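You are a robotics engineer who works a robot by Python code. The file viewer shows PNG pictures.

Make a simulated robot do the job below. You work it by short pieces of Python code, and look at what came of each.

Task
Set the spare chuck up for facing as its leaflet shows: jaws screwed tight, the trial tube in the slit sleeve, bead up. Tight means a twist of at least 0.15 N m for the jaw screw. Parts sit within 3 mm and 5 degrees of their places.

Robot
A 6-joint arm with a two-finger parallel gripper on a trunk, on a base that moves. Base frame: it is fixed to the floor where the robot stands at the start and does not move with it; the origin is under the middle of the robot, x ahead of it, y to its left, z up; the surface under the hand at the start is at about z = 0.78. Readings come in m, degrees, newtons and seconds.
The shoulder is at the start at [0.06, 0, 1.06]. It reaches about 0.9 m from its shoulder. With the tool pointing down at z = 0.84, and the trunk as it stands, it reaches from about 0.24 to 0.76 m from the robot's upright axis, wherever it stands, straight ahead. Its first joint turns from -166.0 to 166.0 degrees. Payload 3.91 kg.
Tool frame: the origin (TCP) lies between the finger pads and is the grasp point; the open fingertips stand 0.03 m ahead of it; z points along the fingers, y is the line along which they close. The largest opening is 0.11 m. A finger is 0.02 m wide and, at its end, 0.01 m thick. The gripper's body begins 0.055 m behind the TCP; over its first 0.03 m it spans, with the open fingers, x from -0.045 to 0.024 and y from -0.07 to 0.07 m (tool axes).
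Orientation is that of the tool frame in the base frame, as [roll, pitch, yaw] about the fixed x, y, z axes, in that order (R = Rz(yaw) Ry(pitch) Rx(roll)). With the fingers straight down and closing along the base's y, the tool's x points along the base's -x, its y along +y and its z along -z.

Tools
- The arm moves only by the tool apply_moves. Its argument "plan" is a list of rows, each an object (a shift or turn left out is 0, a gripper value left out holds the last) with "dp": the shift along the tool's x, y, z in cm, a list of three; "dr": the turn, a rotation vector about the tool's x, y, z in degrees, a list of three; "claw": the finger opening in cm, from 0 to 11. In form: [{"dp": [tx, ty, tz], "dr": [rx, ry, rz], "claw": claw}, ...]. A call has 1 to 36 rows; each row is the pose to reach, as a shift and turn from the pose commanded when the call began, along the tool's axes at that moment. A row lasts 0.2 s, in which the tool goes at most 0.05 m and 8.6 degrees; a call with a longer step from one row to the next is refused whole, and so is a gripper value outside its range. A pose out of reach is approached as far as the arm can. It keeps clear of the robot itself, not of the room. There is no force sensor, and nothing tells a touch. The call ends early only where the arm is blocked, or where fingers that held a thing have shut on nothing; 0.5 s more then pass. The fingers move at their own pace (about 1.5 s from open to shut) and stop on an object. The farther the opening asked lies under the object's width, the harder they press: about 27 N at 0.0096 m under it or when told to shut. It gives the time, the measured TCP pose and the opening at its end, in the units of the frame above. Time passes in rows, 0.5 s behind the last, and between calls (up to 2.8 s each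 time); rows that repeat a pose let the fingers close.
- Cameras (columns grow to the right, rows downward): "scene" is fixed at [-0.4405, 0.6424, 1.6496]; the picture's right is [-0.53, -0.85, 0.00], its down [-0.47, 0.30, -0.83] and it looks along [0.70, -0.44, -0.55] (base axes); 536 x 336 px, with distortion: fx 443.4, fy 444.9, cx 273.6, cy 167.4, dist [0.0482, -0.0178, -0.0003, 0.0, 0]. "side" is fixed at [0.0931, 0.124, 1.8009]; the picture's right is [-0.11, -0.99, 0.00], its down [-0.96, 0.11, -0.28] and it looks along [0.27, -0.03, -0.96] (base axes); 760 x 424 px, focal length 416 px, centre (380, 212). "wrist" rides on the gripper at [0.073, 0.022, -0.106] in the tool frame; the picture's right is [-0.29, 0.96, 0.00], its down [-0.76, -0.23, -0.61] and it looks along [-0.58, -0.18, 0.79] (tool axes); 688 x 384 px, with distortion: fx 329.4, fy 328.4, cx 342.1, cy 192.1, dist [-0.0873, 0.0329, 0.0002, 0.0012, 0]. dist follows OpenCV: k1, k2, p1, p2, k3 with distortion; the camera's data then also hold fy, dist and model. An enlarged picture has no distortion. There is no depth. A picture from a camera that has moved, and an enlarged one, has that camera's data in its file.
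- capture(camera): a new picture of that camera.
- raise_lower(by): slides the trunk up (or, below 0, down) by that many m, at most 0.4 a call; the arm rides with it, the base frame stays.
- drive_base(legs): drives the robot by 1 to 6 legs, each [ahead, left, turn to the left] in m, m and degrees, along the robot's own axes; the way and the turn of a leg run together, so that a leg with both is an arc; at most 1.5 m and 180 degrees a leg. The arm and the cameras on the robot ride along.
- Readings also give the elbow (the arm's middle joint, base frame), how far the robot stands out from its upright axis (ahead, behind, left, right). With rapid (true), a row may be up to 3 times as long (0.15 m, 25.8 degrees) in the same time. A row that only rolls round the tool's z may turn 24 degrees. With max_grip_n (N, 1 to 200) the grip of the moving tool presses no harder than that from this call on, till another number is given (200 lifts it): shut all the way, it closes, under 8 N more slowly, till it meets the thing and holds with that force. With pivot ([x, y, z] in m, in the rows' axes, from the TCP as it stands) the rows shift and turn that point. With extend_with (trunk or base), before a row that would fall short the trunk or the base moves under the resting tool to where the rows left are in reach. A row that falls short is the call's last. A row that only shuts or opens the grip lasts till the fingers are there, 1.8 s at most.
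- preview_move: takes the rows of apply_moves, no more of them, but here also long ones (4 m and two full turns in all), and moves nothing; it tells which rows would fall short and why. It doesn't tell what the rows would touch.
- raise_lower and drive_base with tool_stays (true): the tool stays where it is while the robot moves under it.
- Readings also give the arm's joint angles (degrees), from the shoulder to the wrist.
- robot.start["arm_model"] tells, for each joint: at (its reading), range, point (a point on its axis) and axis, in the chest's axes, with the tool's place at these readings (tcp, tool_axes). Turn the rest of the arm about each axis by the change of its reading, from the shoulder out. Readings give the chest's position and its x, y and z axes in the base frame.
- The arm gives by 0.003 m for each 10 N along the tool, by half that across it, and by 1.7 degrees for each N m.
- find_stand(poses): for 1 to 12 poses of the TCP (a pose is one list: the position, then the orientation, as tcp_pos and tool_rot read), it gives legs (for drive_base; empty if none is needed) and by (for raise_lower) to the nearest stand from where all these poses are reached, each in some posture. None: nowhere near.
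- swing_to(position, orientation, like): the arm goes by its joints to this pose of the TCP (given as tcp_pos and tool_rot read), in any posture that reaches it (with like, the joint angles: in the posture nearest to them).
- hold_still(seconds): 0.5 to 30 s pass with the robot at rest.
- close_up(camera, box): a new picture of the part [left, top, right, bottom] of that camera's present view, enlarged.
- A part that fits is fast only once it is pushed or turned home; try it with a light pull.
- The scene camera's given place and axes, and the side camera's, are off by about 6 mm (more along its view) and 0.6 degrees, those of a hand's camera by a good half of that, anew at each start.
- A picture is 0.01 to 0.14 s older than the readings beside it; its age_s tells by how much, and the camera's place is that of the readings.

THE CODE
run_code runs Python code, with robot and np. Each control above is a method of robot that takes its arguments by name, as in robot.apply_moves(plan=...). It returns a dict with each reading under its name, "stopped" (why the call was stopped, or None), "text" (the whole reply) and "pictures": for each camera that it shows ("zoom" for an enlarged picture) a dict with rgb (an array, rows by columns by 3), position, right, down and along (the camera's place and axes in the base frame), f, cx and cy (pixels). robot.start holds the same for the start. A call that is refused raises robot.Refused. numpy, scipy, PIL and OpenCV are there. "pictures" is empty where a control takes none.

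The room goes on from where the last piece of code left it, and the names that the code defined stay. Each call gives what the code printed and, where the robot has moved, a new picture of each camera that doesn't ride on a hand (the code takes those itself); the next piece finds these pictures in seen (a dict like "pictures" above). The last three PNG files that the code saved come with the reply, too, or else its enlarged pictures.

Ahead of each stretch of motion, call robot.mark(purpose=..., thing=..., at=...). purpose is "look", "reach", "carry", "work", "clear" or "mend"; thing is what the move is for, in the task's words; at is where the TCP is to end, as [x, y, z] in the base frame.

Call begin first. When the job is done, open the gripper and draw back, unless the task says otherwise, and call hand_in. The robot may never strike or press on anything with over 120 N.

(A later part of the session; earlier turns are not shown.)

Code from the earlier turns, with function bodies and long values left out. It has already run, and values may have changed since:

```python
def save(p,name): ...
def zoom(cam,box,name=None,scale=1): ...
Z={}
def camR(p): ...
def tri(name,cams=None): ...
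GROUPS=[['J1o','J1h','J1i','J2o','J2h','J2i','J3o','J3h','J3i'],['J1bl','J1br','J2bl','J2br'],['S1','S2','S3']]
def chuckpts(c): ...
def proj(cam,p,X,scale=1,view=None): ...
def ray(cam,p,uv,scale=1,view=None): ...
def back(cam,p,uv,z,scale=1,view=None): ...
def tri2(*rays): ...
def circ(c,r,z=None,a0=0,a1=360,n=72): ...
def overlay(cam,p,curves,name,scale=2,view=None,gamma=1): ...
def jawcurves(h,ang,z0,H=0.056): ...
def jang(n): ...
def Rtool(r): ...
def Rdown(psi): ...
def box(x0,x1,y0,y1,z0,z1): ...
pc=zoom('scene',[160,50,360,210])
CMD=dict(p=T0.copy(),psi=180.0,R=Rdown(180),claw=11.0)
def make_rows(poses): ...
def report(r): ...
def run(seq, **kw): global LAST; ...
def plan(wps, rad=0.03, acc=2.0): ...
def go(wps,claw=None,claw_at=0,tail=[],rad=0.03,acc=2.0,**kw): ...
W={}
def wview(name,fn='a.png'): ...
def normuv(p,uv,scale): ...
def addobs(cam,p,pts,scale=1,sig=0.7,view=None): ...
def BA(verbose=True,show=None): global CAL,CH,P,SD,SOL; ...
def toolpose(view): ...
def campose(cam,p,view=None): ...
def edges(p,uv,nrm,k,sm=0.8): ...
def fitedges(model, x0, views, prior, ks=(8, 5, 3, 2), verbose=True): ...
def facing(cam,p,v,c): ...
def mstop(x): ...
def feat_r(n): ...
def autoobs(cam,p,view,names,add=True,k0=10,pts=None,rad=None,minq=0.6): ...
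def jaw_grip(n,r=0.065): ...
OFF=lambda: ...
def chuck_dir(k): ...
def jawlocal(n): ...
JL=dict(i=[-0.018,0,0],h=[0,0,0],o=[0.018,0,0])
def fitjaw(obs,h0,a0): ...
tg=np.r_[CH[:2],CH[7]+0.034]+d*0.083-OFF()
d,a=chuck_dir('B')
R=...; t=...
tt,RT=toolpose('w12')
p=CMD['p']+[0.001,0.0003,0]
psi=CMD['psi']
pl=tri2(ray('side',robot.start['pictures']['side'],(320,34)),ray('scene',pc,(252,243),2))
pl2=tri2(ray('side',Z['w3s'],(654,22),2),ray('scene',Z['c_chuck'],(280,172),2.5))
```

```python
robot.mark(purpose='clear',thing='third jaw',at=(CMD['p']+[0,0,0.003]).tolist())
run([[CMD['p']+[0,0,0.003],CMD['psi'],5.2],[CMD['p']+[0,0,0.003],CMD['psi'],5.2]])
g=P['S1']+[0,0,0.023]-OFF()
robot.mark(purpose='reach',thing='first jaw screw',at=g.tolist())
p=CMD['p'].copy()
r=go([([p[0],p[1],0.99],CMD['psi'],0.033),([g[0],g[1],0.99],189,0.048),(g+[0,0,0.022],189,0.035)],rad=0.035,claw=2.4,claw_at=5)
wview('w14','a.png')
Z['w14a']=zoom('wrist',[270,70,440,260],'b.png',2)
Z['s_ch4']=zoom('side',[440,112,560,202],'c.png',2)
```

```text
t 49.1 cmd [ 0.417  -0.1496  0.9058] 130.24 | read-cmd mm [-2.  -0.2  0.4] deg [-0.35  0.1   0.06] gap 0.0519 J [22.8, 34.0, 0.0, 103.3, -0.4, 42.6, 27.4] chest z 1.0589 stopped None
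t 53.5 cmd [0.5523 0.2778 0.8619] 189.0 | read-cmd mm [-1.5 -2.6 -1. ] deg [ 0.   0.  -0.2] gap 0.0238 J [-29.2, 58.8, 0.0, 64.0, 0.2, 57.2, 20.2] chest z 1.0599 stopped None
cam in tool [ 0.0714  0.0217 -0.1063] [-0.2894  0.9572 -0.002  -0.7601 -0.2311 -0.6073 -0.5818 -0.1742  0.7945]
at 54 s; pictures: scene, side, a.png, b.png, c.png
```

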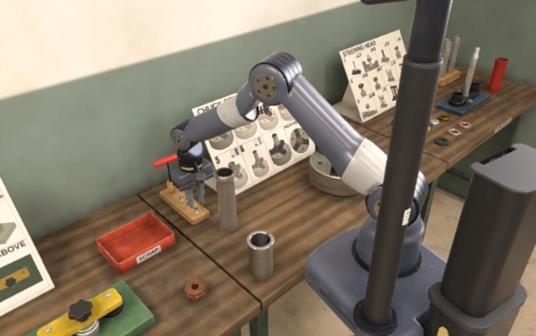

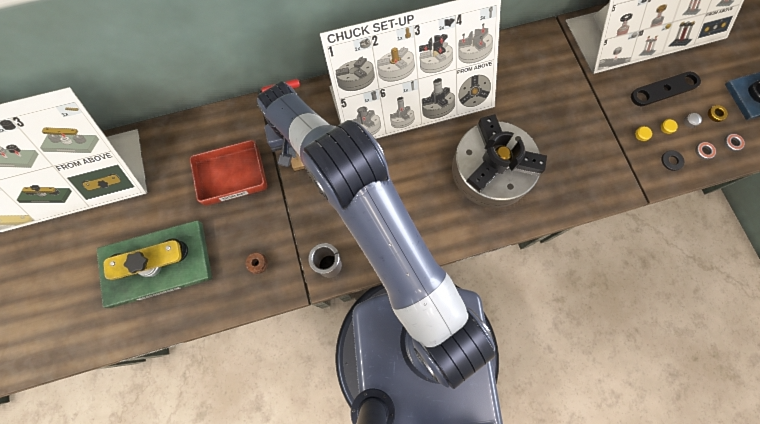

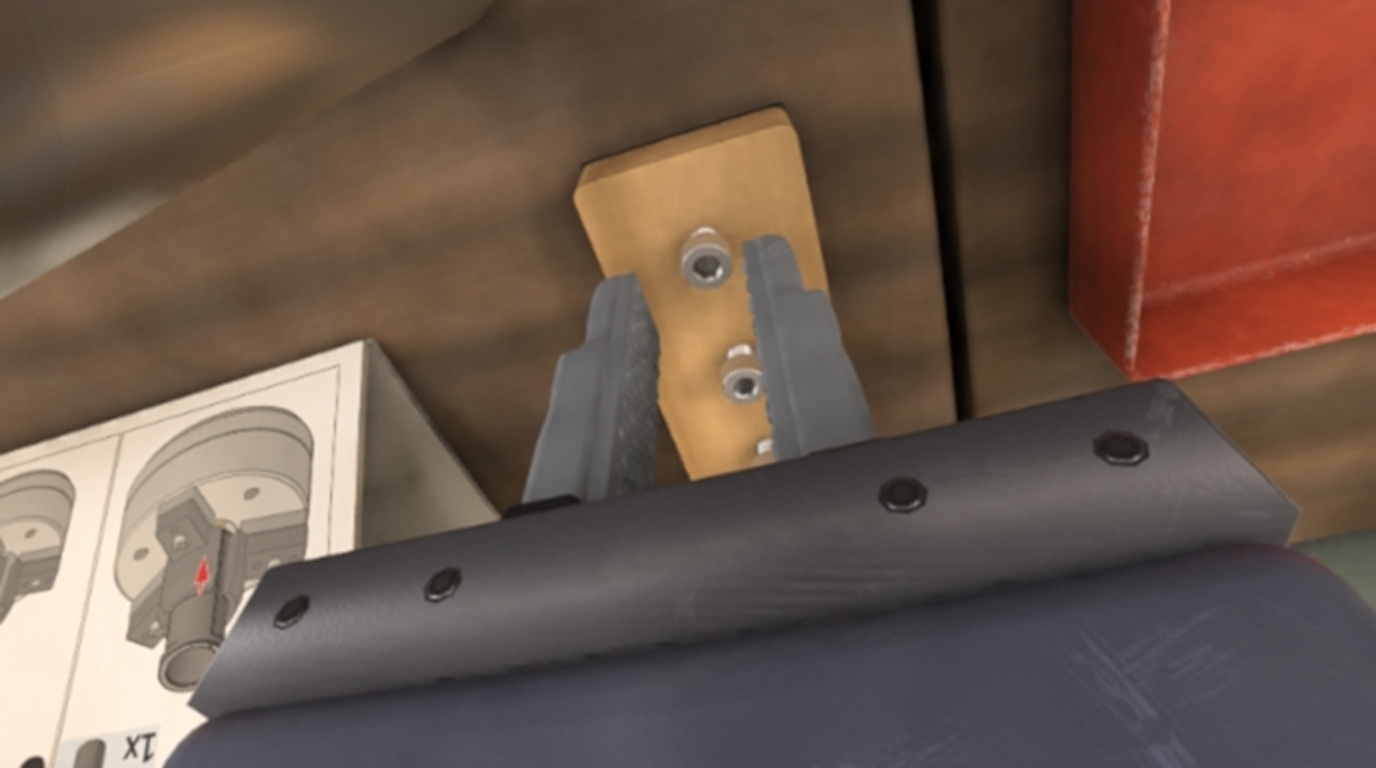

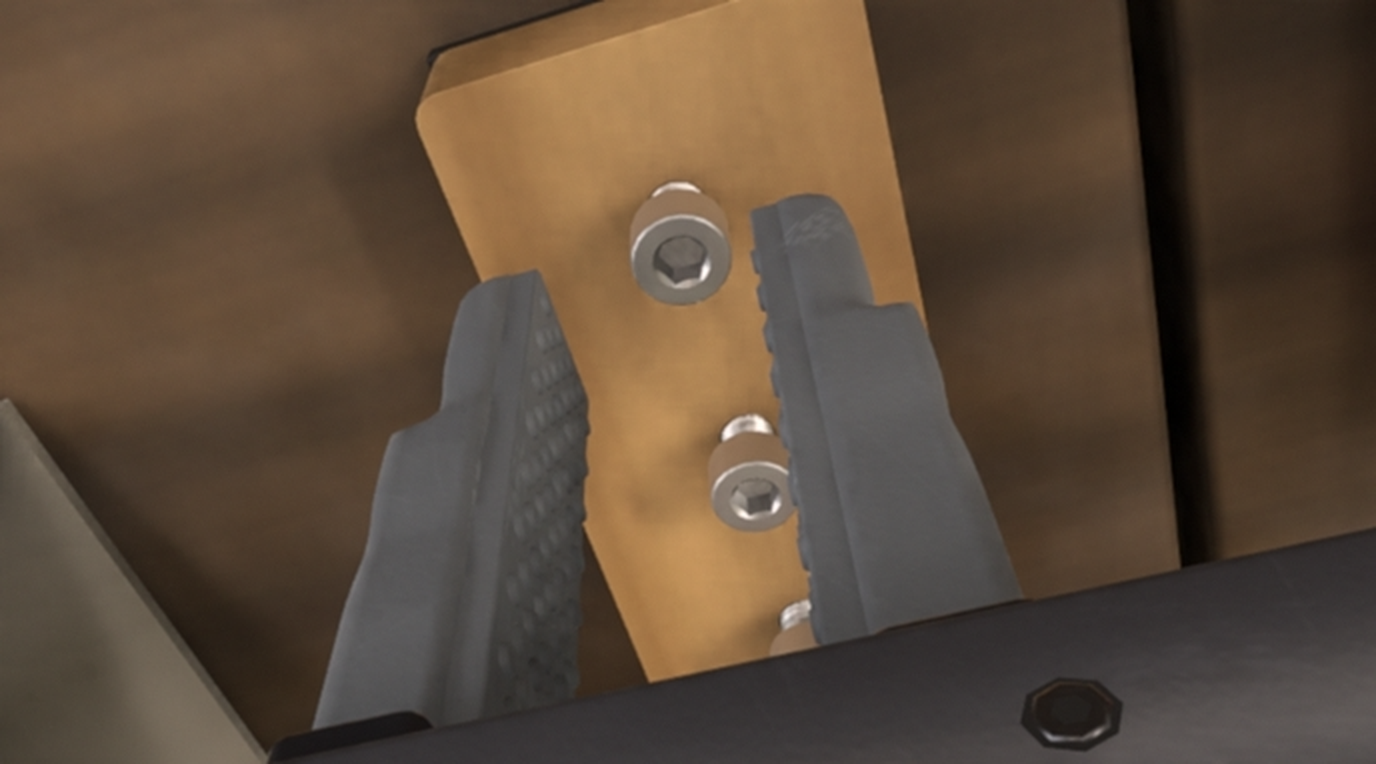

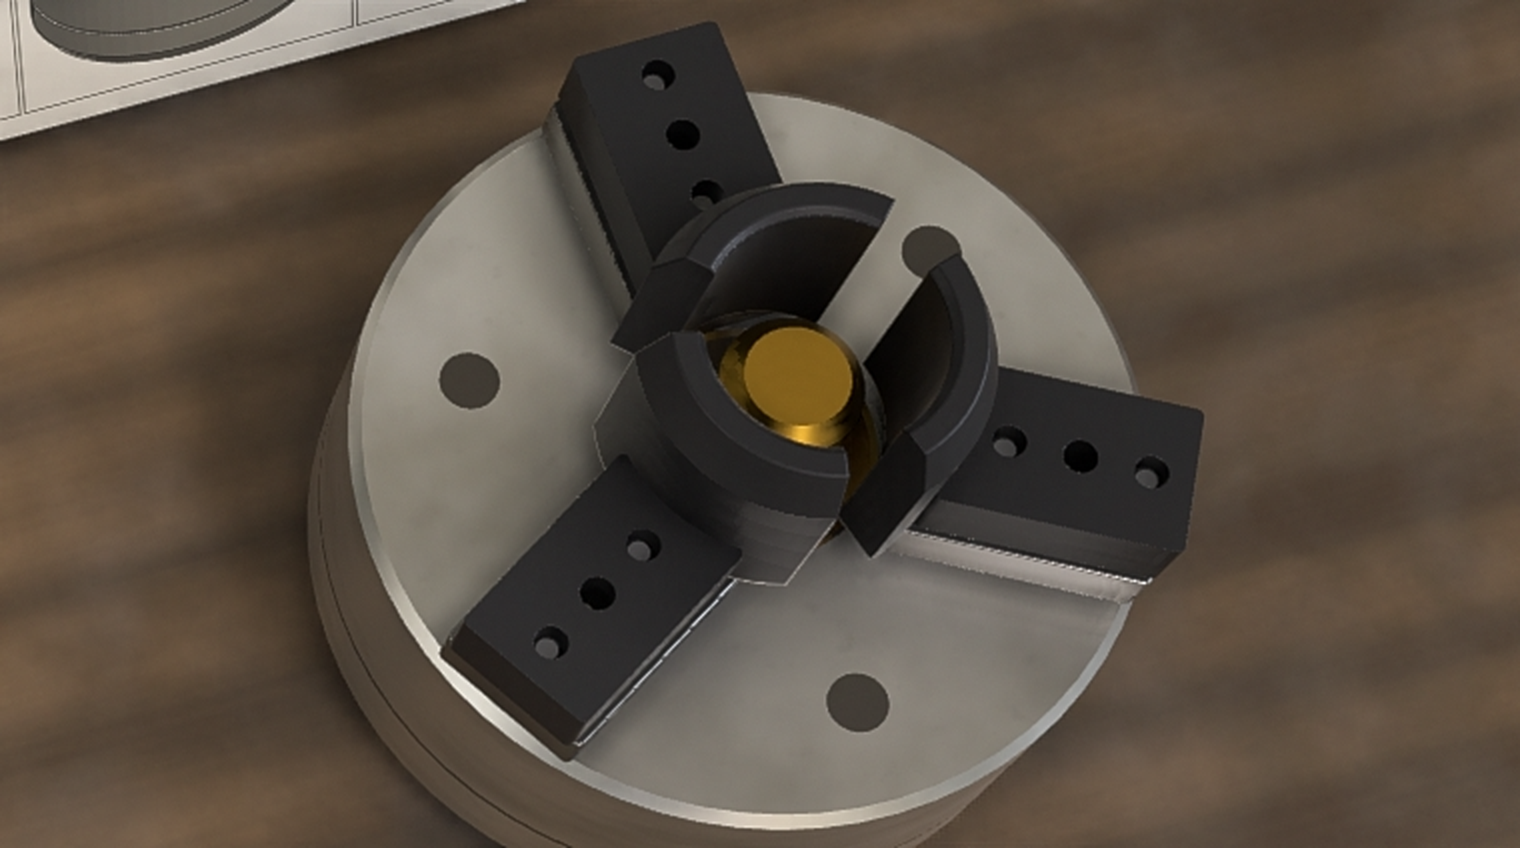

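```python
Z['w14c']=zoom('scene',[150,160,240,222],'c.png',2.5)
Z['w14b']=zoom('wrist',[100,120,280,220],'a.png',2)
W['w14']['loose']=3
addobs('wrist',Z['w14a'],dict(S1=(681,261),S2=(755,498)),2,view='w14')
addobs('wrist',Z['w14a'],{'F-+':(538,269),'F++':(751,210)},2,sig=1.5,view='w14')
for k in 'ABC':
    X=P[k+'h']+[0,0,0.018]
    o=autoobs('side',Z['s_ch4'],'side',['X'],add=False,k0=3,pts={'X':X},rad=0.0043)
    print(k,(back('side',Z['s_ch4'],o['X'],X[2])-X)*1000)
```

```text
X [ 0.48 -0.85  0.99] 1.0 | 
A [ 0.454  -0.3357  0.    ]
X [-0.03 -0.12  0.99] 1.0 | 
B [0.0627 0.0063 0.    ]
X [-0.64 -0.14  0.99] 1.0 | 
C [0.1109 0.3033 0.    ]
at 54 s; pictures: c.png, a.png
```

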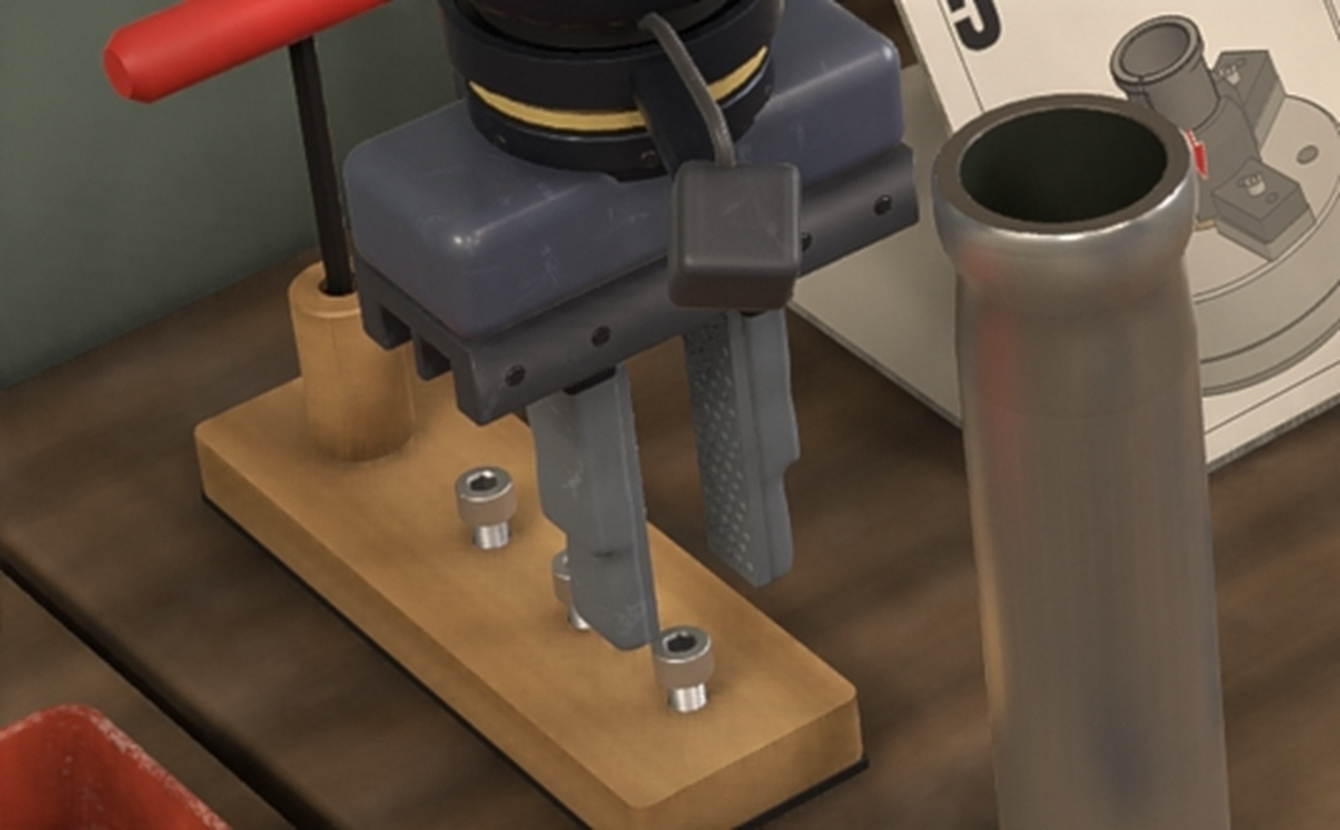

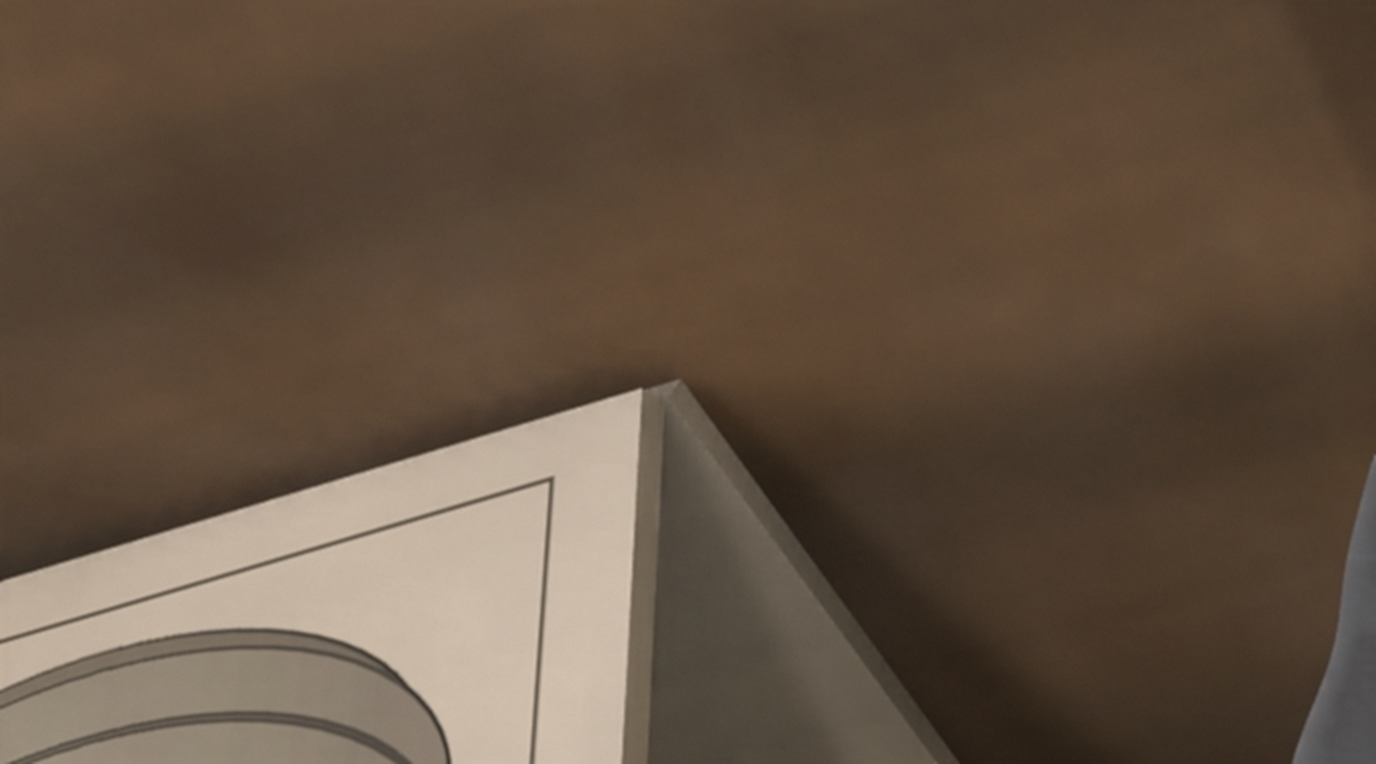

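```python
addobs('wrist',Z['w14b'],dict(LL=(642,387),LF=(552,478)),2,view='w14')
addobs('scene',Z['w14c'],dict(T4=(514,376),T3=(601,336),T1=(882,204),S1=(681,643),S3=(483,481)),2.5,view='w14')
BA(show=['w','o','c','f','vw14','pS','ph'])
tt,RT=toolpose('w14');print((P['S1']-tt)*1000,RT.T@(P['S1']-tt)*1000)
V=[('wrist',Z['w14a'],'w14'),('side',Z['s_k2'],None),('scene',Z['w14c'],None)]
def mhead(x):
    out=[]
    for cam,p,v in V:
        a=facing(cam,p,v,x)
        out.append([circ(x,x[3]-0.0004,x[2],a+100,a+260,25),circ(x,x[3],x[2]-x[4],a-75,a+75,25),circ(x,x[5],x[2]-x[6],a-60,a+60,15)])
    return out
x=fitedges(mhead,np.r_[P['S1'],0.0065,0.008,0.004,0.019],V,[0.001]*3+[0.0005,0.001,0.0005,0.002],ks=(4,3,2))
cur=mhead(x);overlay('wrist',Z['w14a'],cur[0],'a.png',2,'w14');overlay('scene',Z['w14c'],cur[2],'c.png',2.5)
```

```text
wrist [-4.23  1.18 -1.53] [ 0.56  0.36 -0.11] sd [0.16 0.34 0.57]
off [-0.54  0.29  0.3 ] [ 0.    0.06 -0.01] sd [0.29 0.3  0.31]
chuck [ 0.4691 -0.2129  0.1786  0.0569  0.075   0.093   0.8833  0.8706  0.075   0.8569] sd [0.3 0.3 0.9 0.1 0.1 0.1 0.7 0.7 0.1 0.7]
fing [0.0097 0.03   0.0008] sd [0.1 0.4 0.2]
vw14 [-0.92 -1.87 -0.67] [ 0.03  0.03 -0.15] sd [0.42 0.38 0.45]
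pS1 [0.552  0.2783 0.8173] sd [0.5 0.4 0.9]
pS2 [0.5915 0.2847 0.8173] sd [0.6 0.4 0.9]
pS3 [0.6309 0.2911 0.8173] sd [0.6 0.5 0.9]
phand [0.6855 0.3001 0.9233] sd [0.9 0.5 1.2]
phold [0.6859 0.3    0.8438] sd [1.  0.5 1.3]
rms 0.4880709074601816 []
[  0.5954   2.3286 -43.982 ] [-0.9633  2.1814 43.983 ]
fit [0.5525 0.2783 0.8167 0.0067 0.0076 0.0042 0.0159] median px 0.19833997526369126
at 54 s; pictures: a.png, c.png
```

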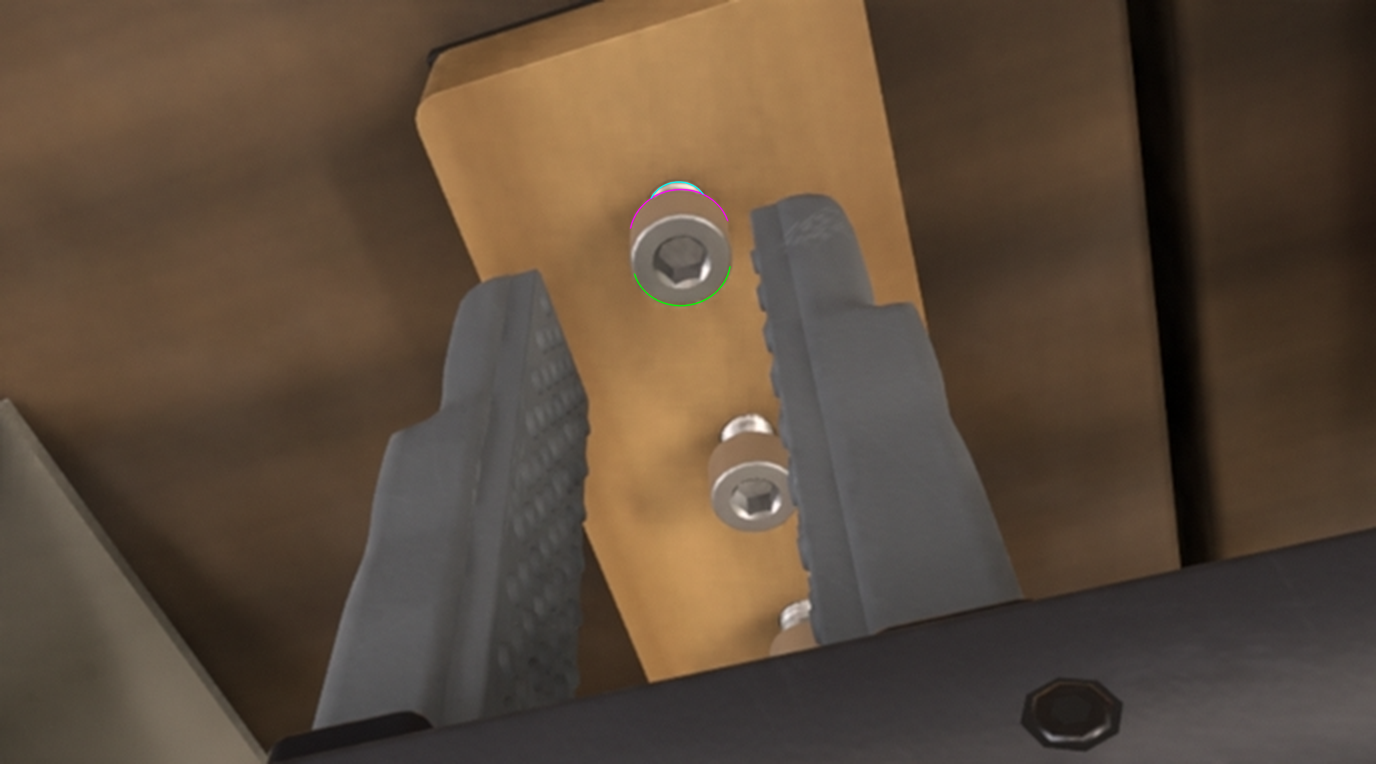

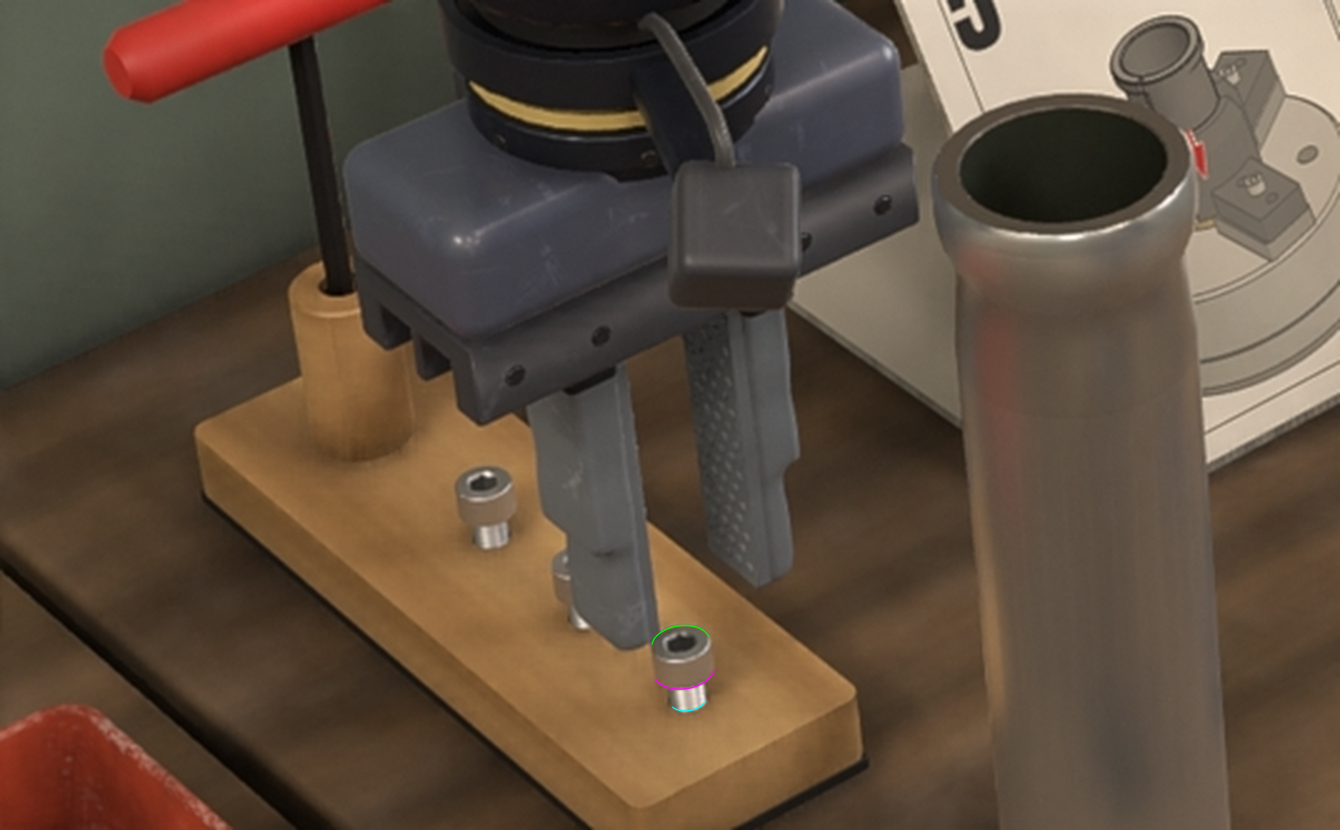

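```python
p=CMD['p']+[0.0008,0.0023,-0.0212]
r=go([(p,189,0.012)],acc=1,tail=[0.0])
wview('w15',None)
Z['w15a']=zoom('wrist',[270,90,440,200],'a.png',2)
Z['w15c']=zoom('scene',[150,170,240,226],'c.png',2.5)
```

```text
t 55.0 cmd [0.5531 0.2801 0.8407] 189.0 | read-cmd mm [-1.4 -0.3  2.8] deg [-0.11  0.08 -0.1 ] gap 0.0125 J [-29.5, 61.1, 0.0, 63.0, 0.1, 55.9, 20.6] chest z 1.06 stopped None
cam in tool [ 0.0715  0.0219 -0.1046] [-0.2911  0.9567 -0.0011 -0.76   -0.232  -0.6072 -0.5811 -0.1759  0.7946]
at 55 s; pictures: scene, side, a.png, c.png
```

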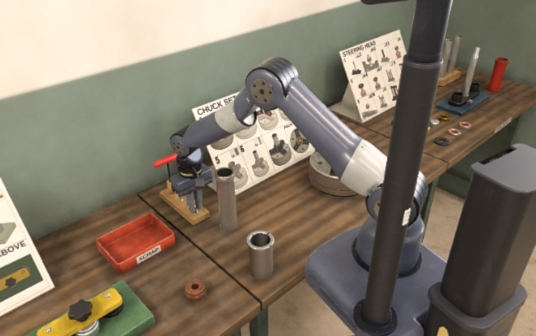

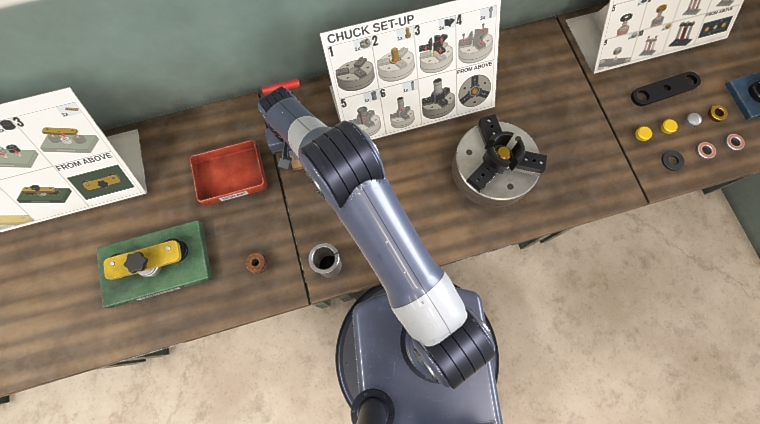

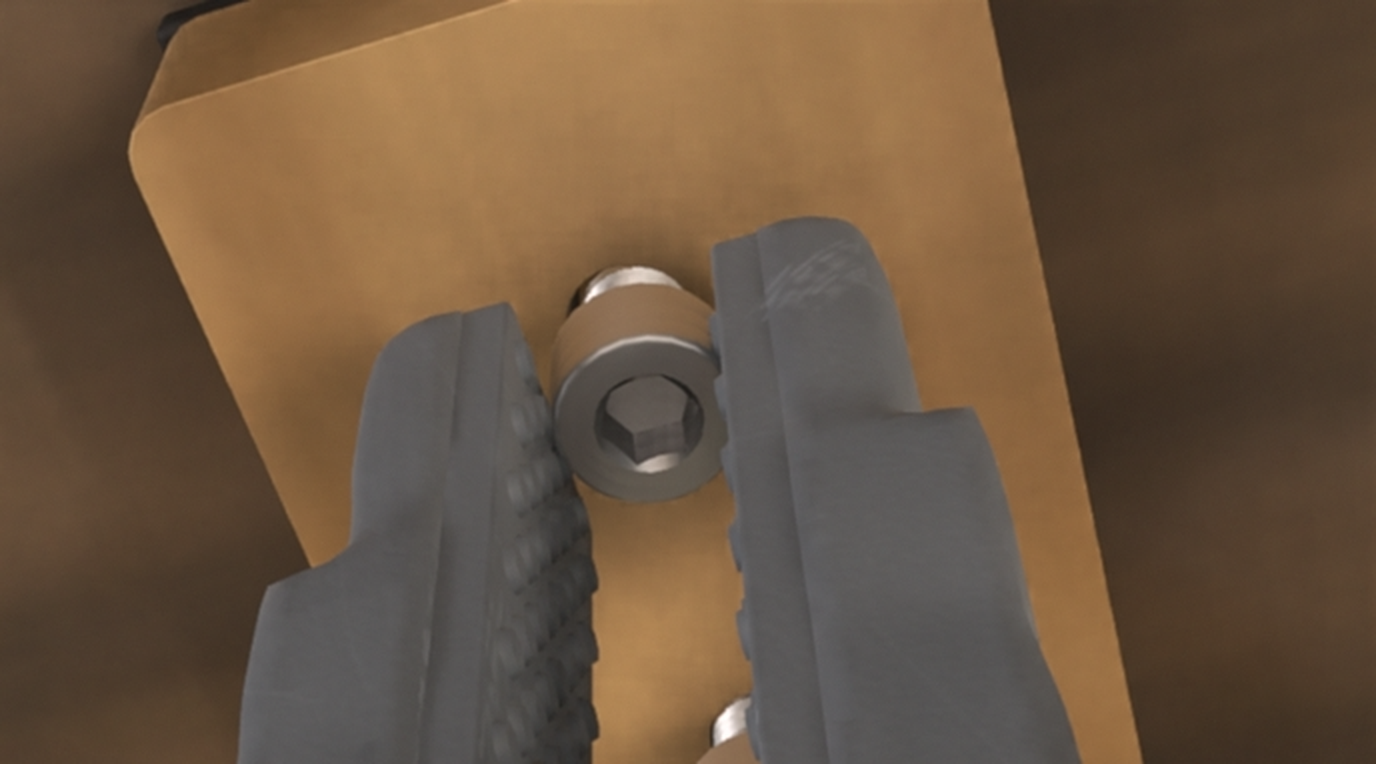

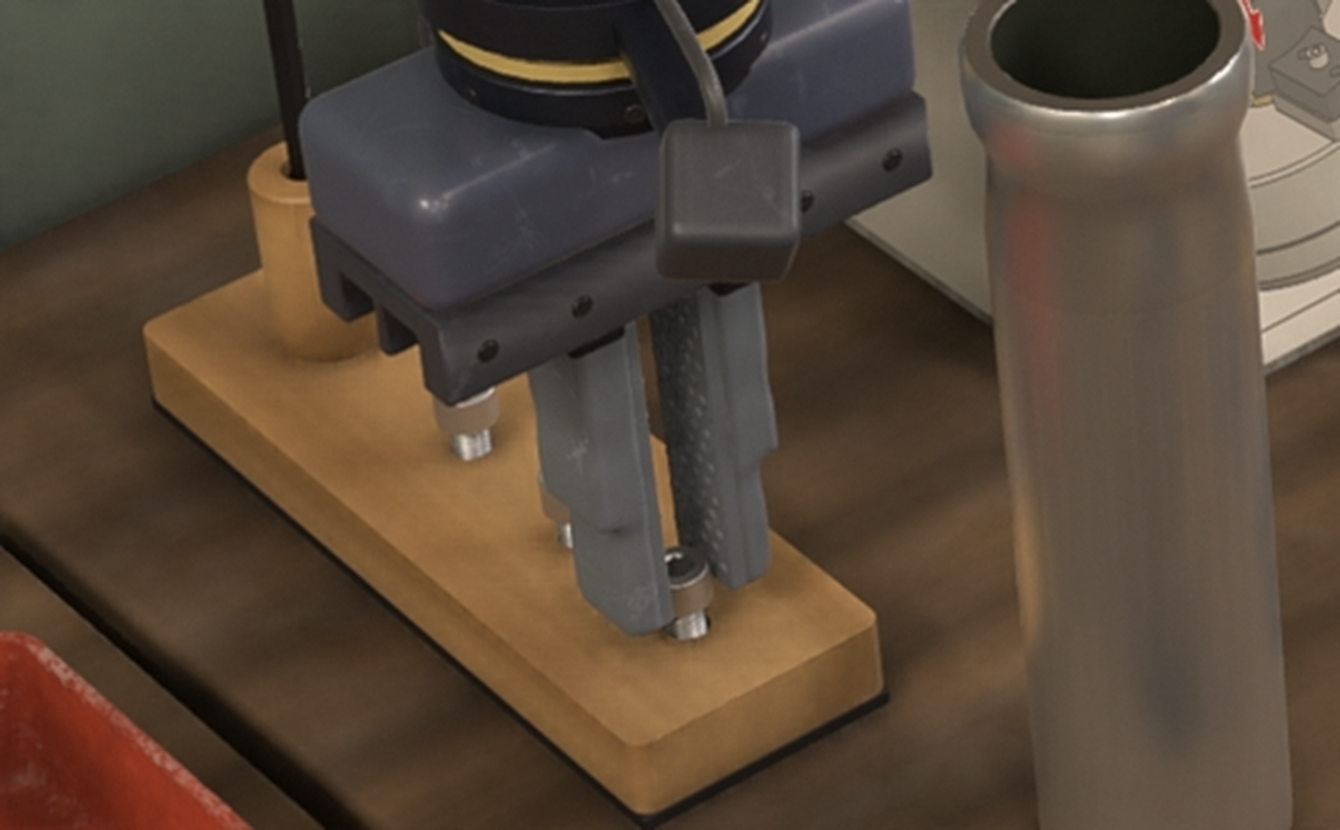

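```python
tg=np.r_[P['Ah'][:2],0.955]-[0.0,0.0006,0]
robot.mark(purpose='carry',thing='first jaw screw',at=[tg[0],tg[1],0.93])
p=CMD['p'].copy()
r=go([(p+[0,0,0.025],189,0.015),([p[0],p[1],0.94],189,0.04),([p[0],p[1],1.0],200,0.04),([tg[0],tg[1],1.0],320,0.045),(tg,324,0.02)],rad=0.03)
wview('w16',None)
Z['w16a']=zoom('wrist',[60,0,620,300],'a.png',2)
Z['w16b']=zoom('wrist',[270,80,440,190],'b.png',2)
Z['w16c']=zoom('scene',[280,108,369,164],'c.png',2.5)
```

```text
t 60.9 cmd [ 0.5429 -0.2002  0.955 ] 324.0 | read-cmd mm [-1.4 -1.8  1. ] deg [-0.16  0.12 -0.1 ] gap 0.0122 J [22.7, 44.8, 0.0, 71.9, -0.2, 63.4, -166.5] chest z 1.0599 stopped None
cam in tool [ 0.0738  0.0207 -0.1062] [-0.2912  0.9567  0.0004 -0.7598 -0.2311 -0.6077 -0.5813 -0.1773  0.7941]
at 61 s; pictures: scene, side, a.png, b.png, c.png
```

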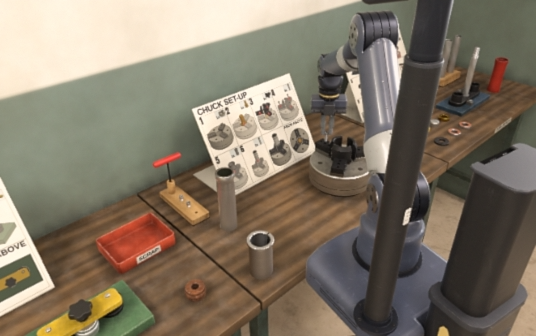

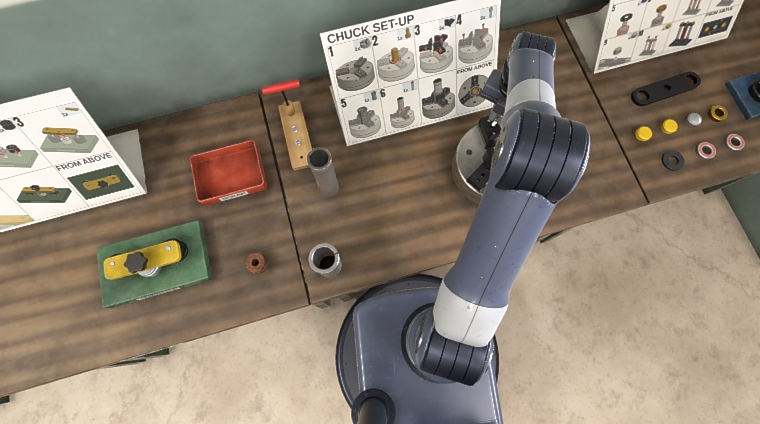

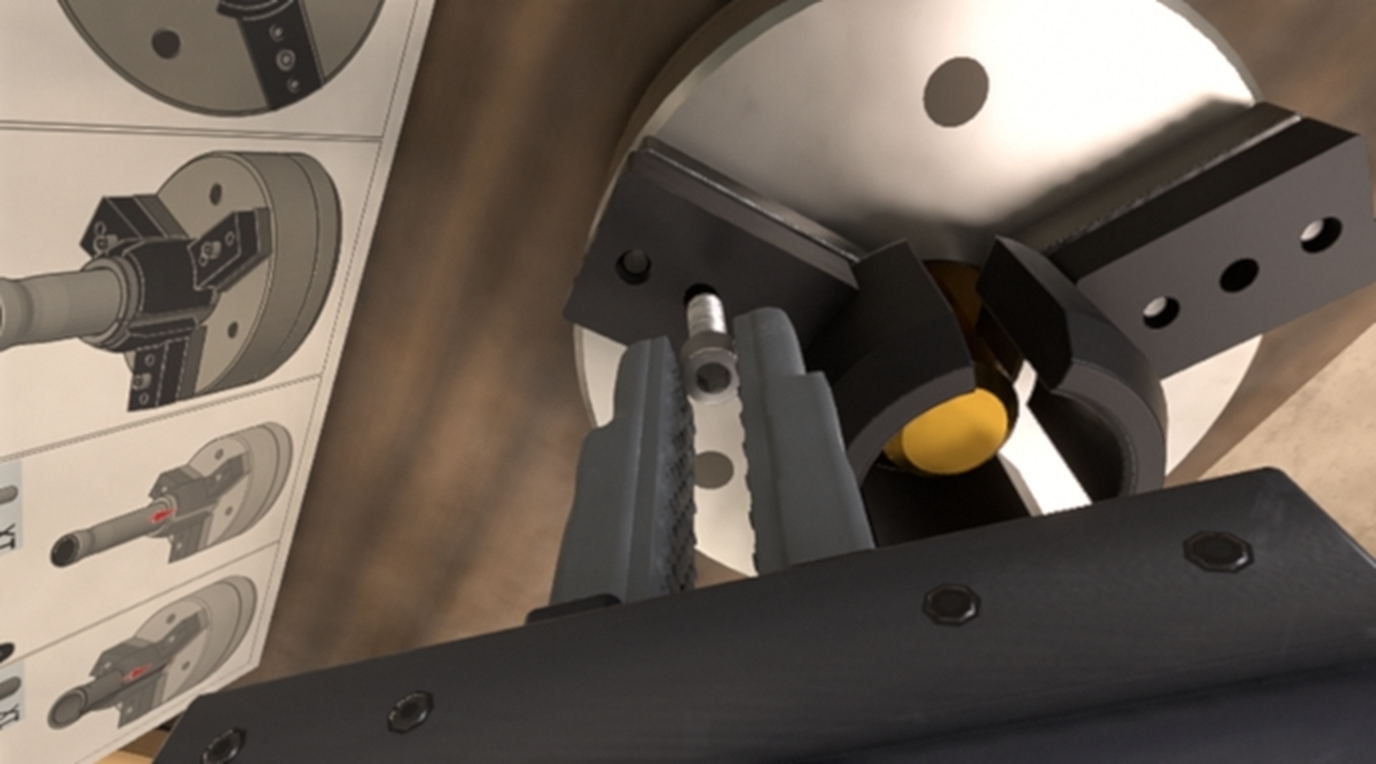

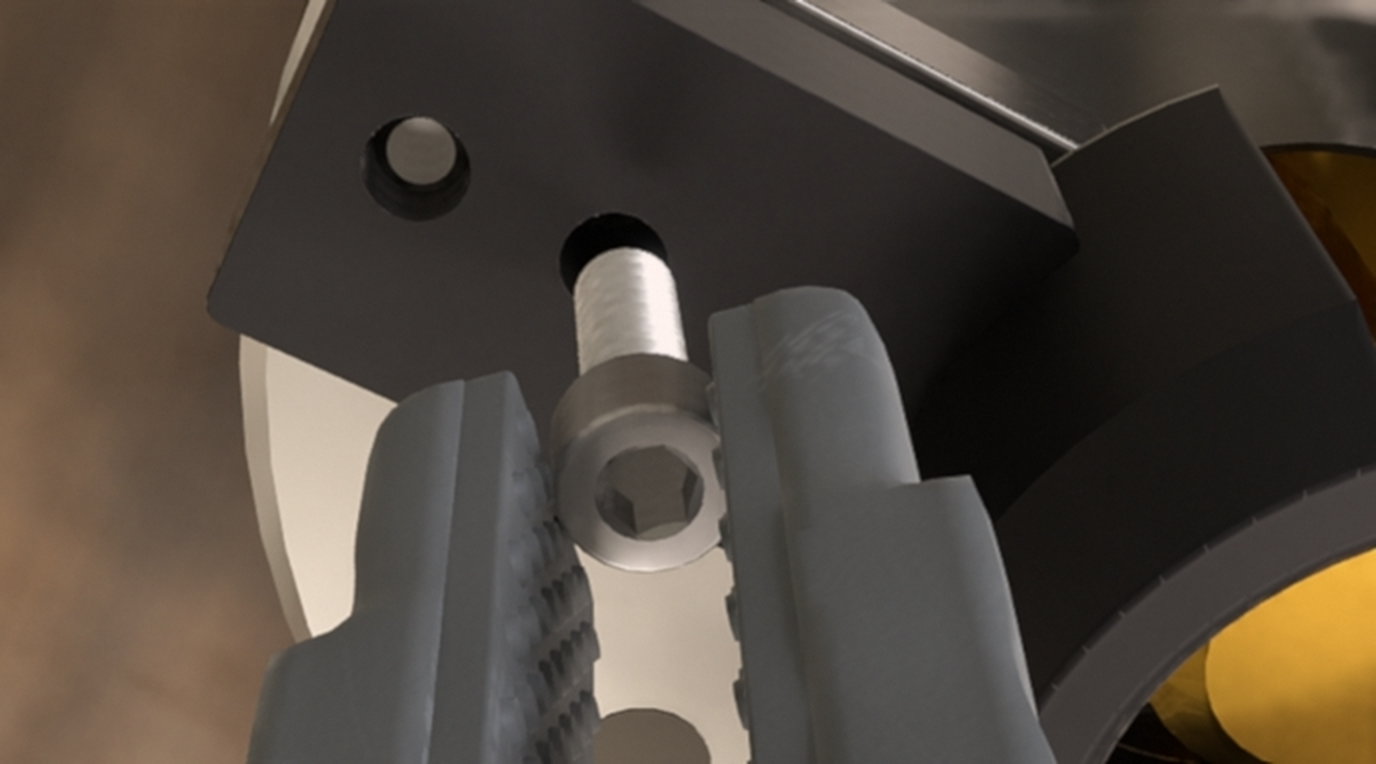

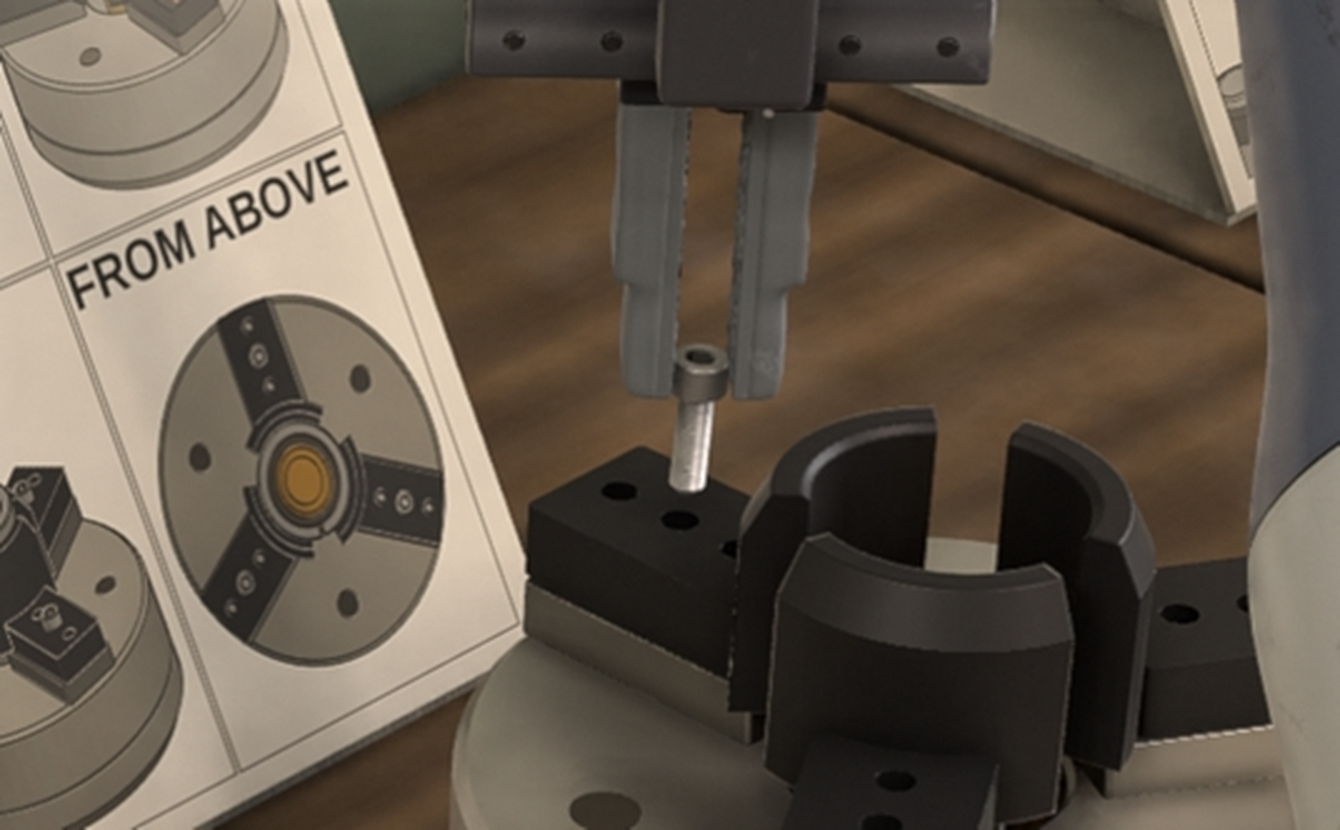

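```python
W['w16']['loose']=2
KP={'K'+k+j:P[k+j]*[1,1,0]+[0,0,CH[7]+0.018] for k in 'ABC' for j in 'iho'}
P.update(KP)
autoobs('side',Z['s_ch4'],'side',['KAh','KBh','KCh'],k0=3,rad=0.0043)
addobs('side',Z['s_ch4'],dict(KAo=(658,75),KCi=(1010,440),KCo=(1152,471),KBi=(644,545),KBo=(551,642)),2)
addobs('scene',Z['w16c'],dict(KAo=(618,491),KAh=(680,520),KCi=(1179,614),KBi=(895,780)),2.5)
autoobs('wrist',Z['w16a'],'w16',['AC'])
addobs('wrist',Z['w16a'],dict(KCi=(1162,312),KCh=(1240,274),KCo=(1321,235)),2,view='w16')
addobs('wrist',Z['w16b'],dict(KAo=(416,168),KAh=(613,261)),2,view='w16')
GROUPS.append(list(KP))
BA(show=['w','o','c','f','vw16','pK'])
def fitscrew(V,x0,L=None,show=True):
    def m(x):
        out=[];tip=x[:3]+np.r_[x[3:5],-x[5]]
        for cam,p,v in V:
            a=facing(cam,p,v,x);n=np.array([-np.sin(np.radians(a)),np.cos(np.radians(a)),0])
            cs=[circ(x,0.0065,x[2]-0.0005,a+115,a+245,25),circ(x[:3]+(tip-x[:3])*0.008/x[5],0.0065,None,a-60,a+60,25),circ(tip,0.0039,tip[2]+0.0008,a-65,a+65,20)]
            for s in(-1,1): cs.append(np.array([tip+(x[:3]-tip)*t+s*n*0.004 for t in np.linspace(0.06,0.4,10)]))
            out.append(cs)
        return out
    x=fitedges(m,x0,V,[0.002]*3+[0.001,0.001,0.004 if L is None else 0.0002],ks=(6,4,2,2))
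    if show:
        for (cam,p,v),c,fn in zip(V,m(x),'abc'): overlay(cam,p,c,fn+'.png',2.5 if cam=='scene' else 2,v)
    return x
h=tri2(ray('wrist',Z['w16b'],(650,493),2,'w16'),ray('scene',Z['w16c'],(702,357),2.5))
tp=tri2(ray('wrist',Z['w16b'],(626,293),2,'w16'),ray('scene',Z['w16c'],(688,485),2.5));print(h,tp)
x=fitscrew([('wrist',Z['w16b'],'w16'),('scene',Z['w16c'],None)],np.r_[h,(tp-h)[:2],h[2]-tp[2]])
tt,RT=toolpose('w16');tip=x[:3]+np.r_[x[3:5],-x[5]]
print('head in tool',RT.T@(x[:3]-tt)*1000,'tip in tool',RT.T@(tip-tt)*1000,'tip-hole',(tip-P['KAh'])*1000,(tip-P['Ah'])*1000,'tool-hole',(tt-P['Ah'])*1000)
```

```text
KAh [ 0.49 -0.85  0.99] 1.0 | KBh [-0.04 -0.12  0.99] 1.0 | KCh [-0.65 -0.12  0.99] 1.0 | 
AC [-4.03  4.04  0.98] 1.0 | 
wrist [-4.25  1.22 -1.65] [ 0.57  0.37 -0.11] sd [0.16 0.34 0.55]
off [-0.52  0.25  0.34] [-0.01  0.06 -0.02] sd [0.28 0.29 0.3 ]
chuck [ 0.469  -0.2128  0.1787  0.0569  0.075   0.093   0.8834  0.8708  0.075   0.8571] sd [0.3 0.3 0.9 0.1 0.1 0.1 0.6 0.7 0.1 0.6]
fing [0.0097 0.03   0.0008] sd [0.1 0.4 0.2]
vw16 [-0.45 -1.59  0.79] [-0.13  0.1  -0.11] sd [0.39 0.35 0.45]
pKAh [ 0.5433 -0.1998  0.8889] sd [0.3 0.3 0.7]
pKAo [ 0.5609 -0.1965  0.8889] sd [0.3 0.3 0.7]
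pKBh [ 0.4206 -0.1556  0.8889] sd [0.4 0.4 0.7]
pKBi [ 0.4322 -0.1694  0.8889] sd [0.4 0.4 0.7]
pKBo [ 0.409  -0.1417  0.8889] sd [0.5 0.4 0.7]
pKCh [ 0.4438 -0.2832  0.8888] sd [0.4 0.4 0.7]
pKCi [ 0.45   -0.2663  0.8889] sd [0.4 0.4 0.7]
pKCo [ 0.4378 -0.3     0.8889] sd [0.4 0.4 0.7]
rms 0.474234261672912 []
[ 0.5426 -0.2025  0.9305] [ 0.5432 -0.2014  0.8976]
fit [ 0.5428 -0.2023  0.9303  0.0007  0.0009  0.0332] median px 0.25044188147033725
head in tool [ 0.5791  0.1156 25.44  ] tip in tool [ 0.6642 -1.1142 58.5984] tip-hole [ 0.2003 -1.5591  8.3354] [ 0.6886 -1.8988 26.4063] tool-hole [-0.3991 -2.2721 85.0078]
at 61 s; pictures: a.png, b.png
```

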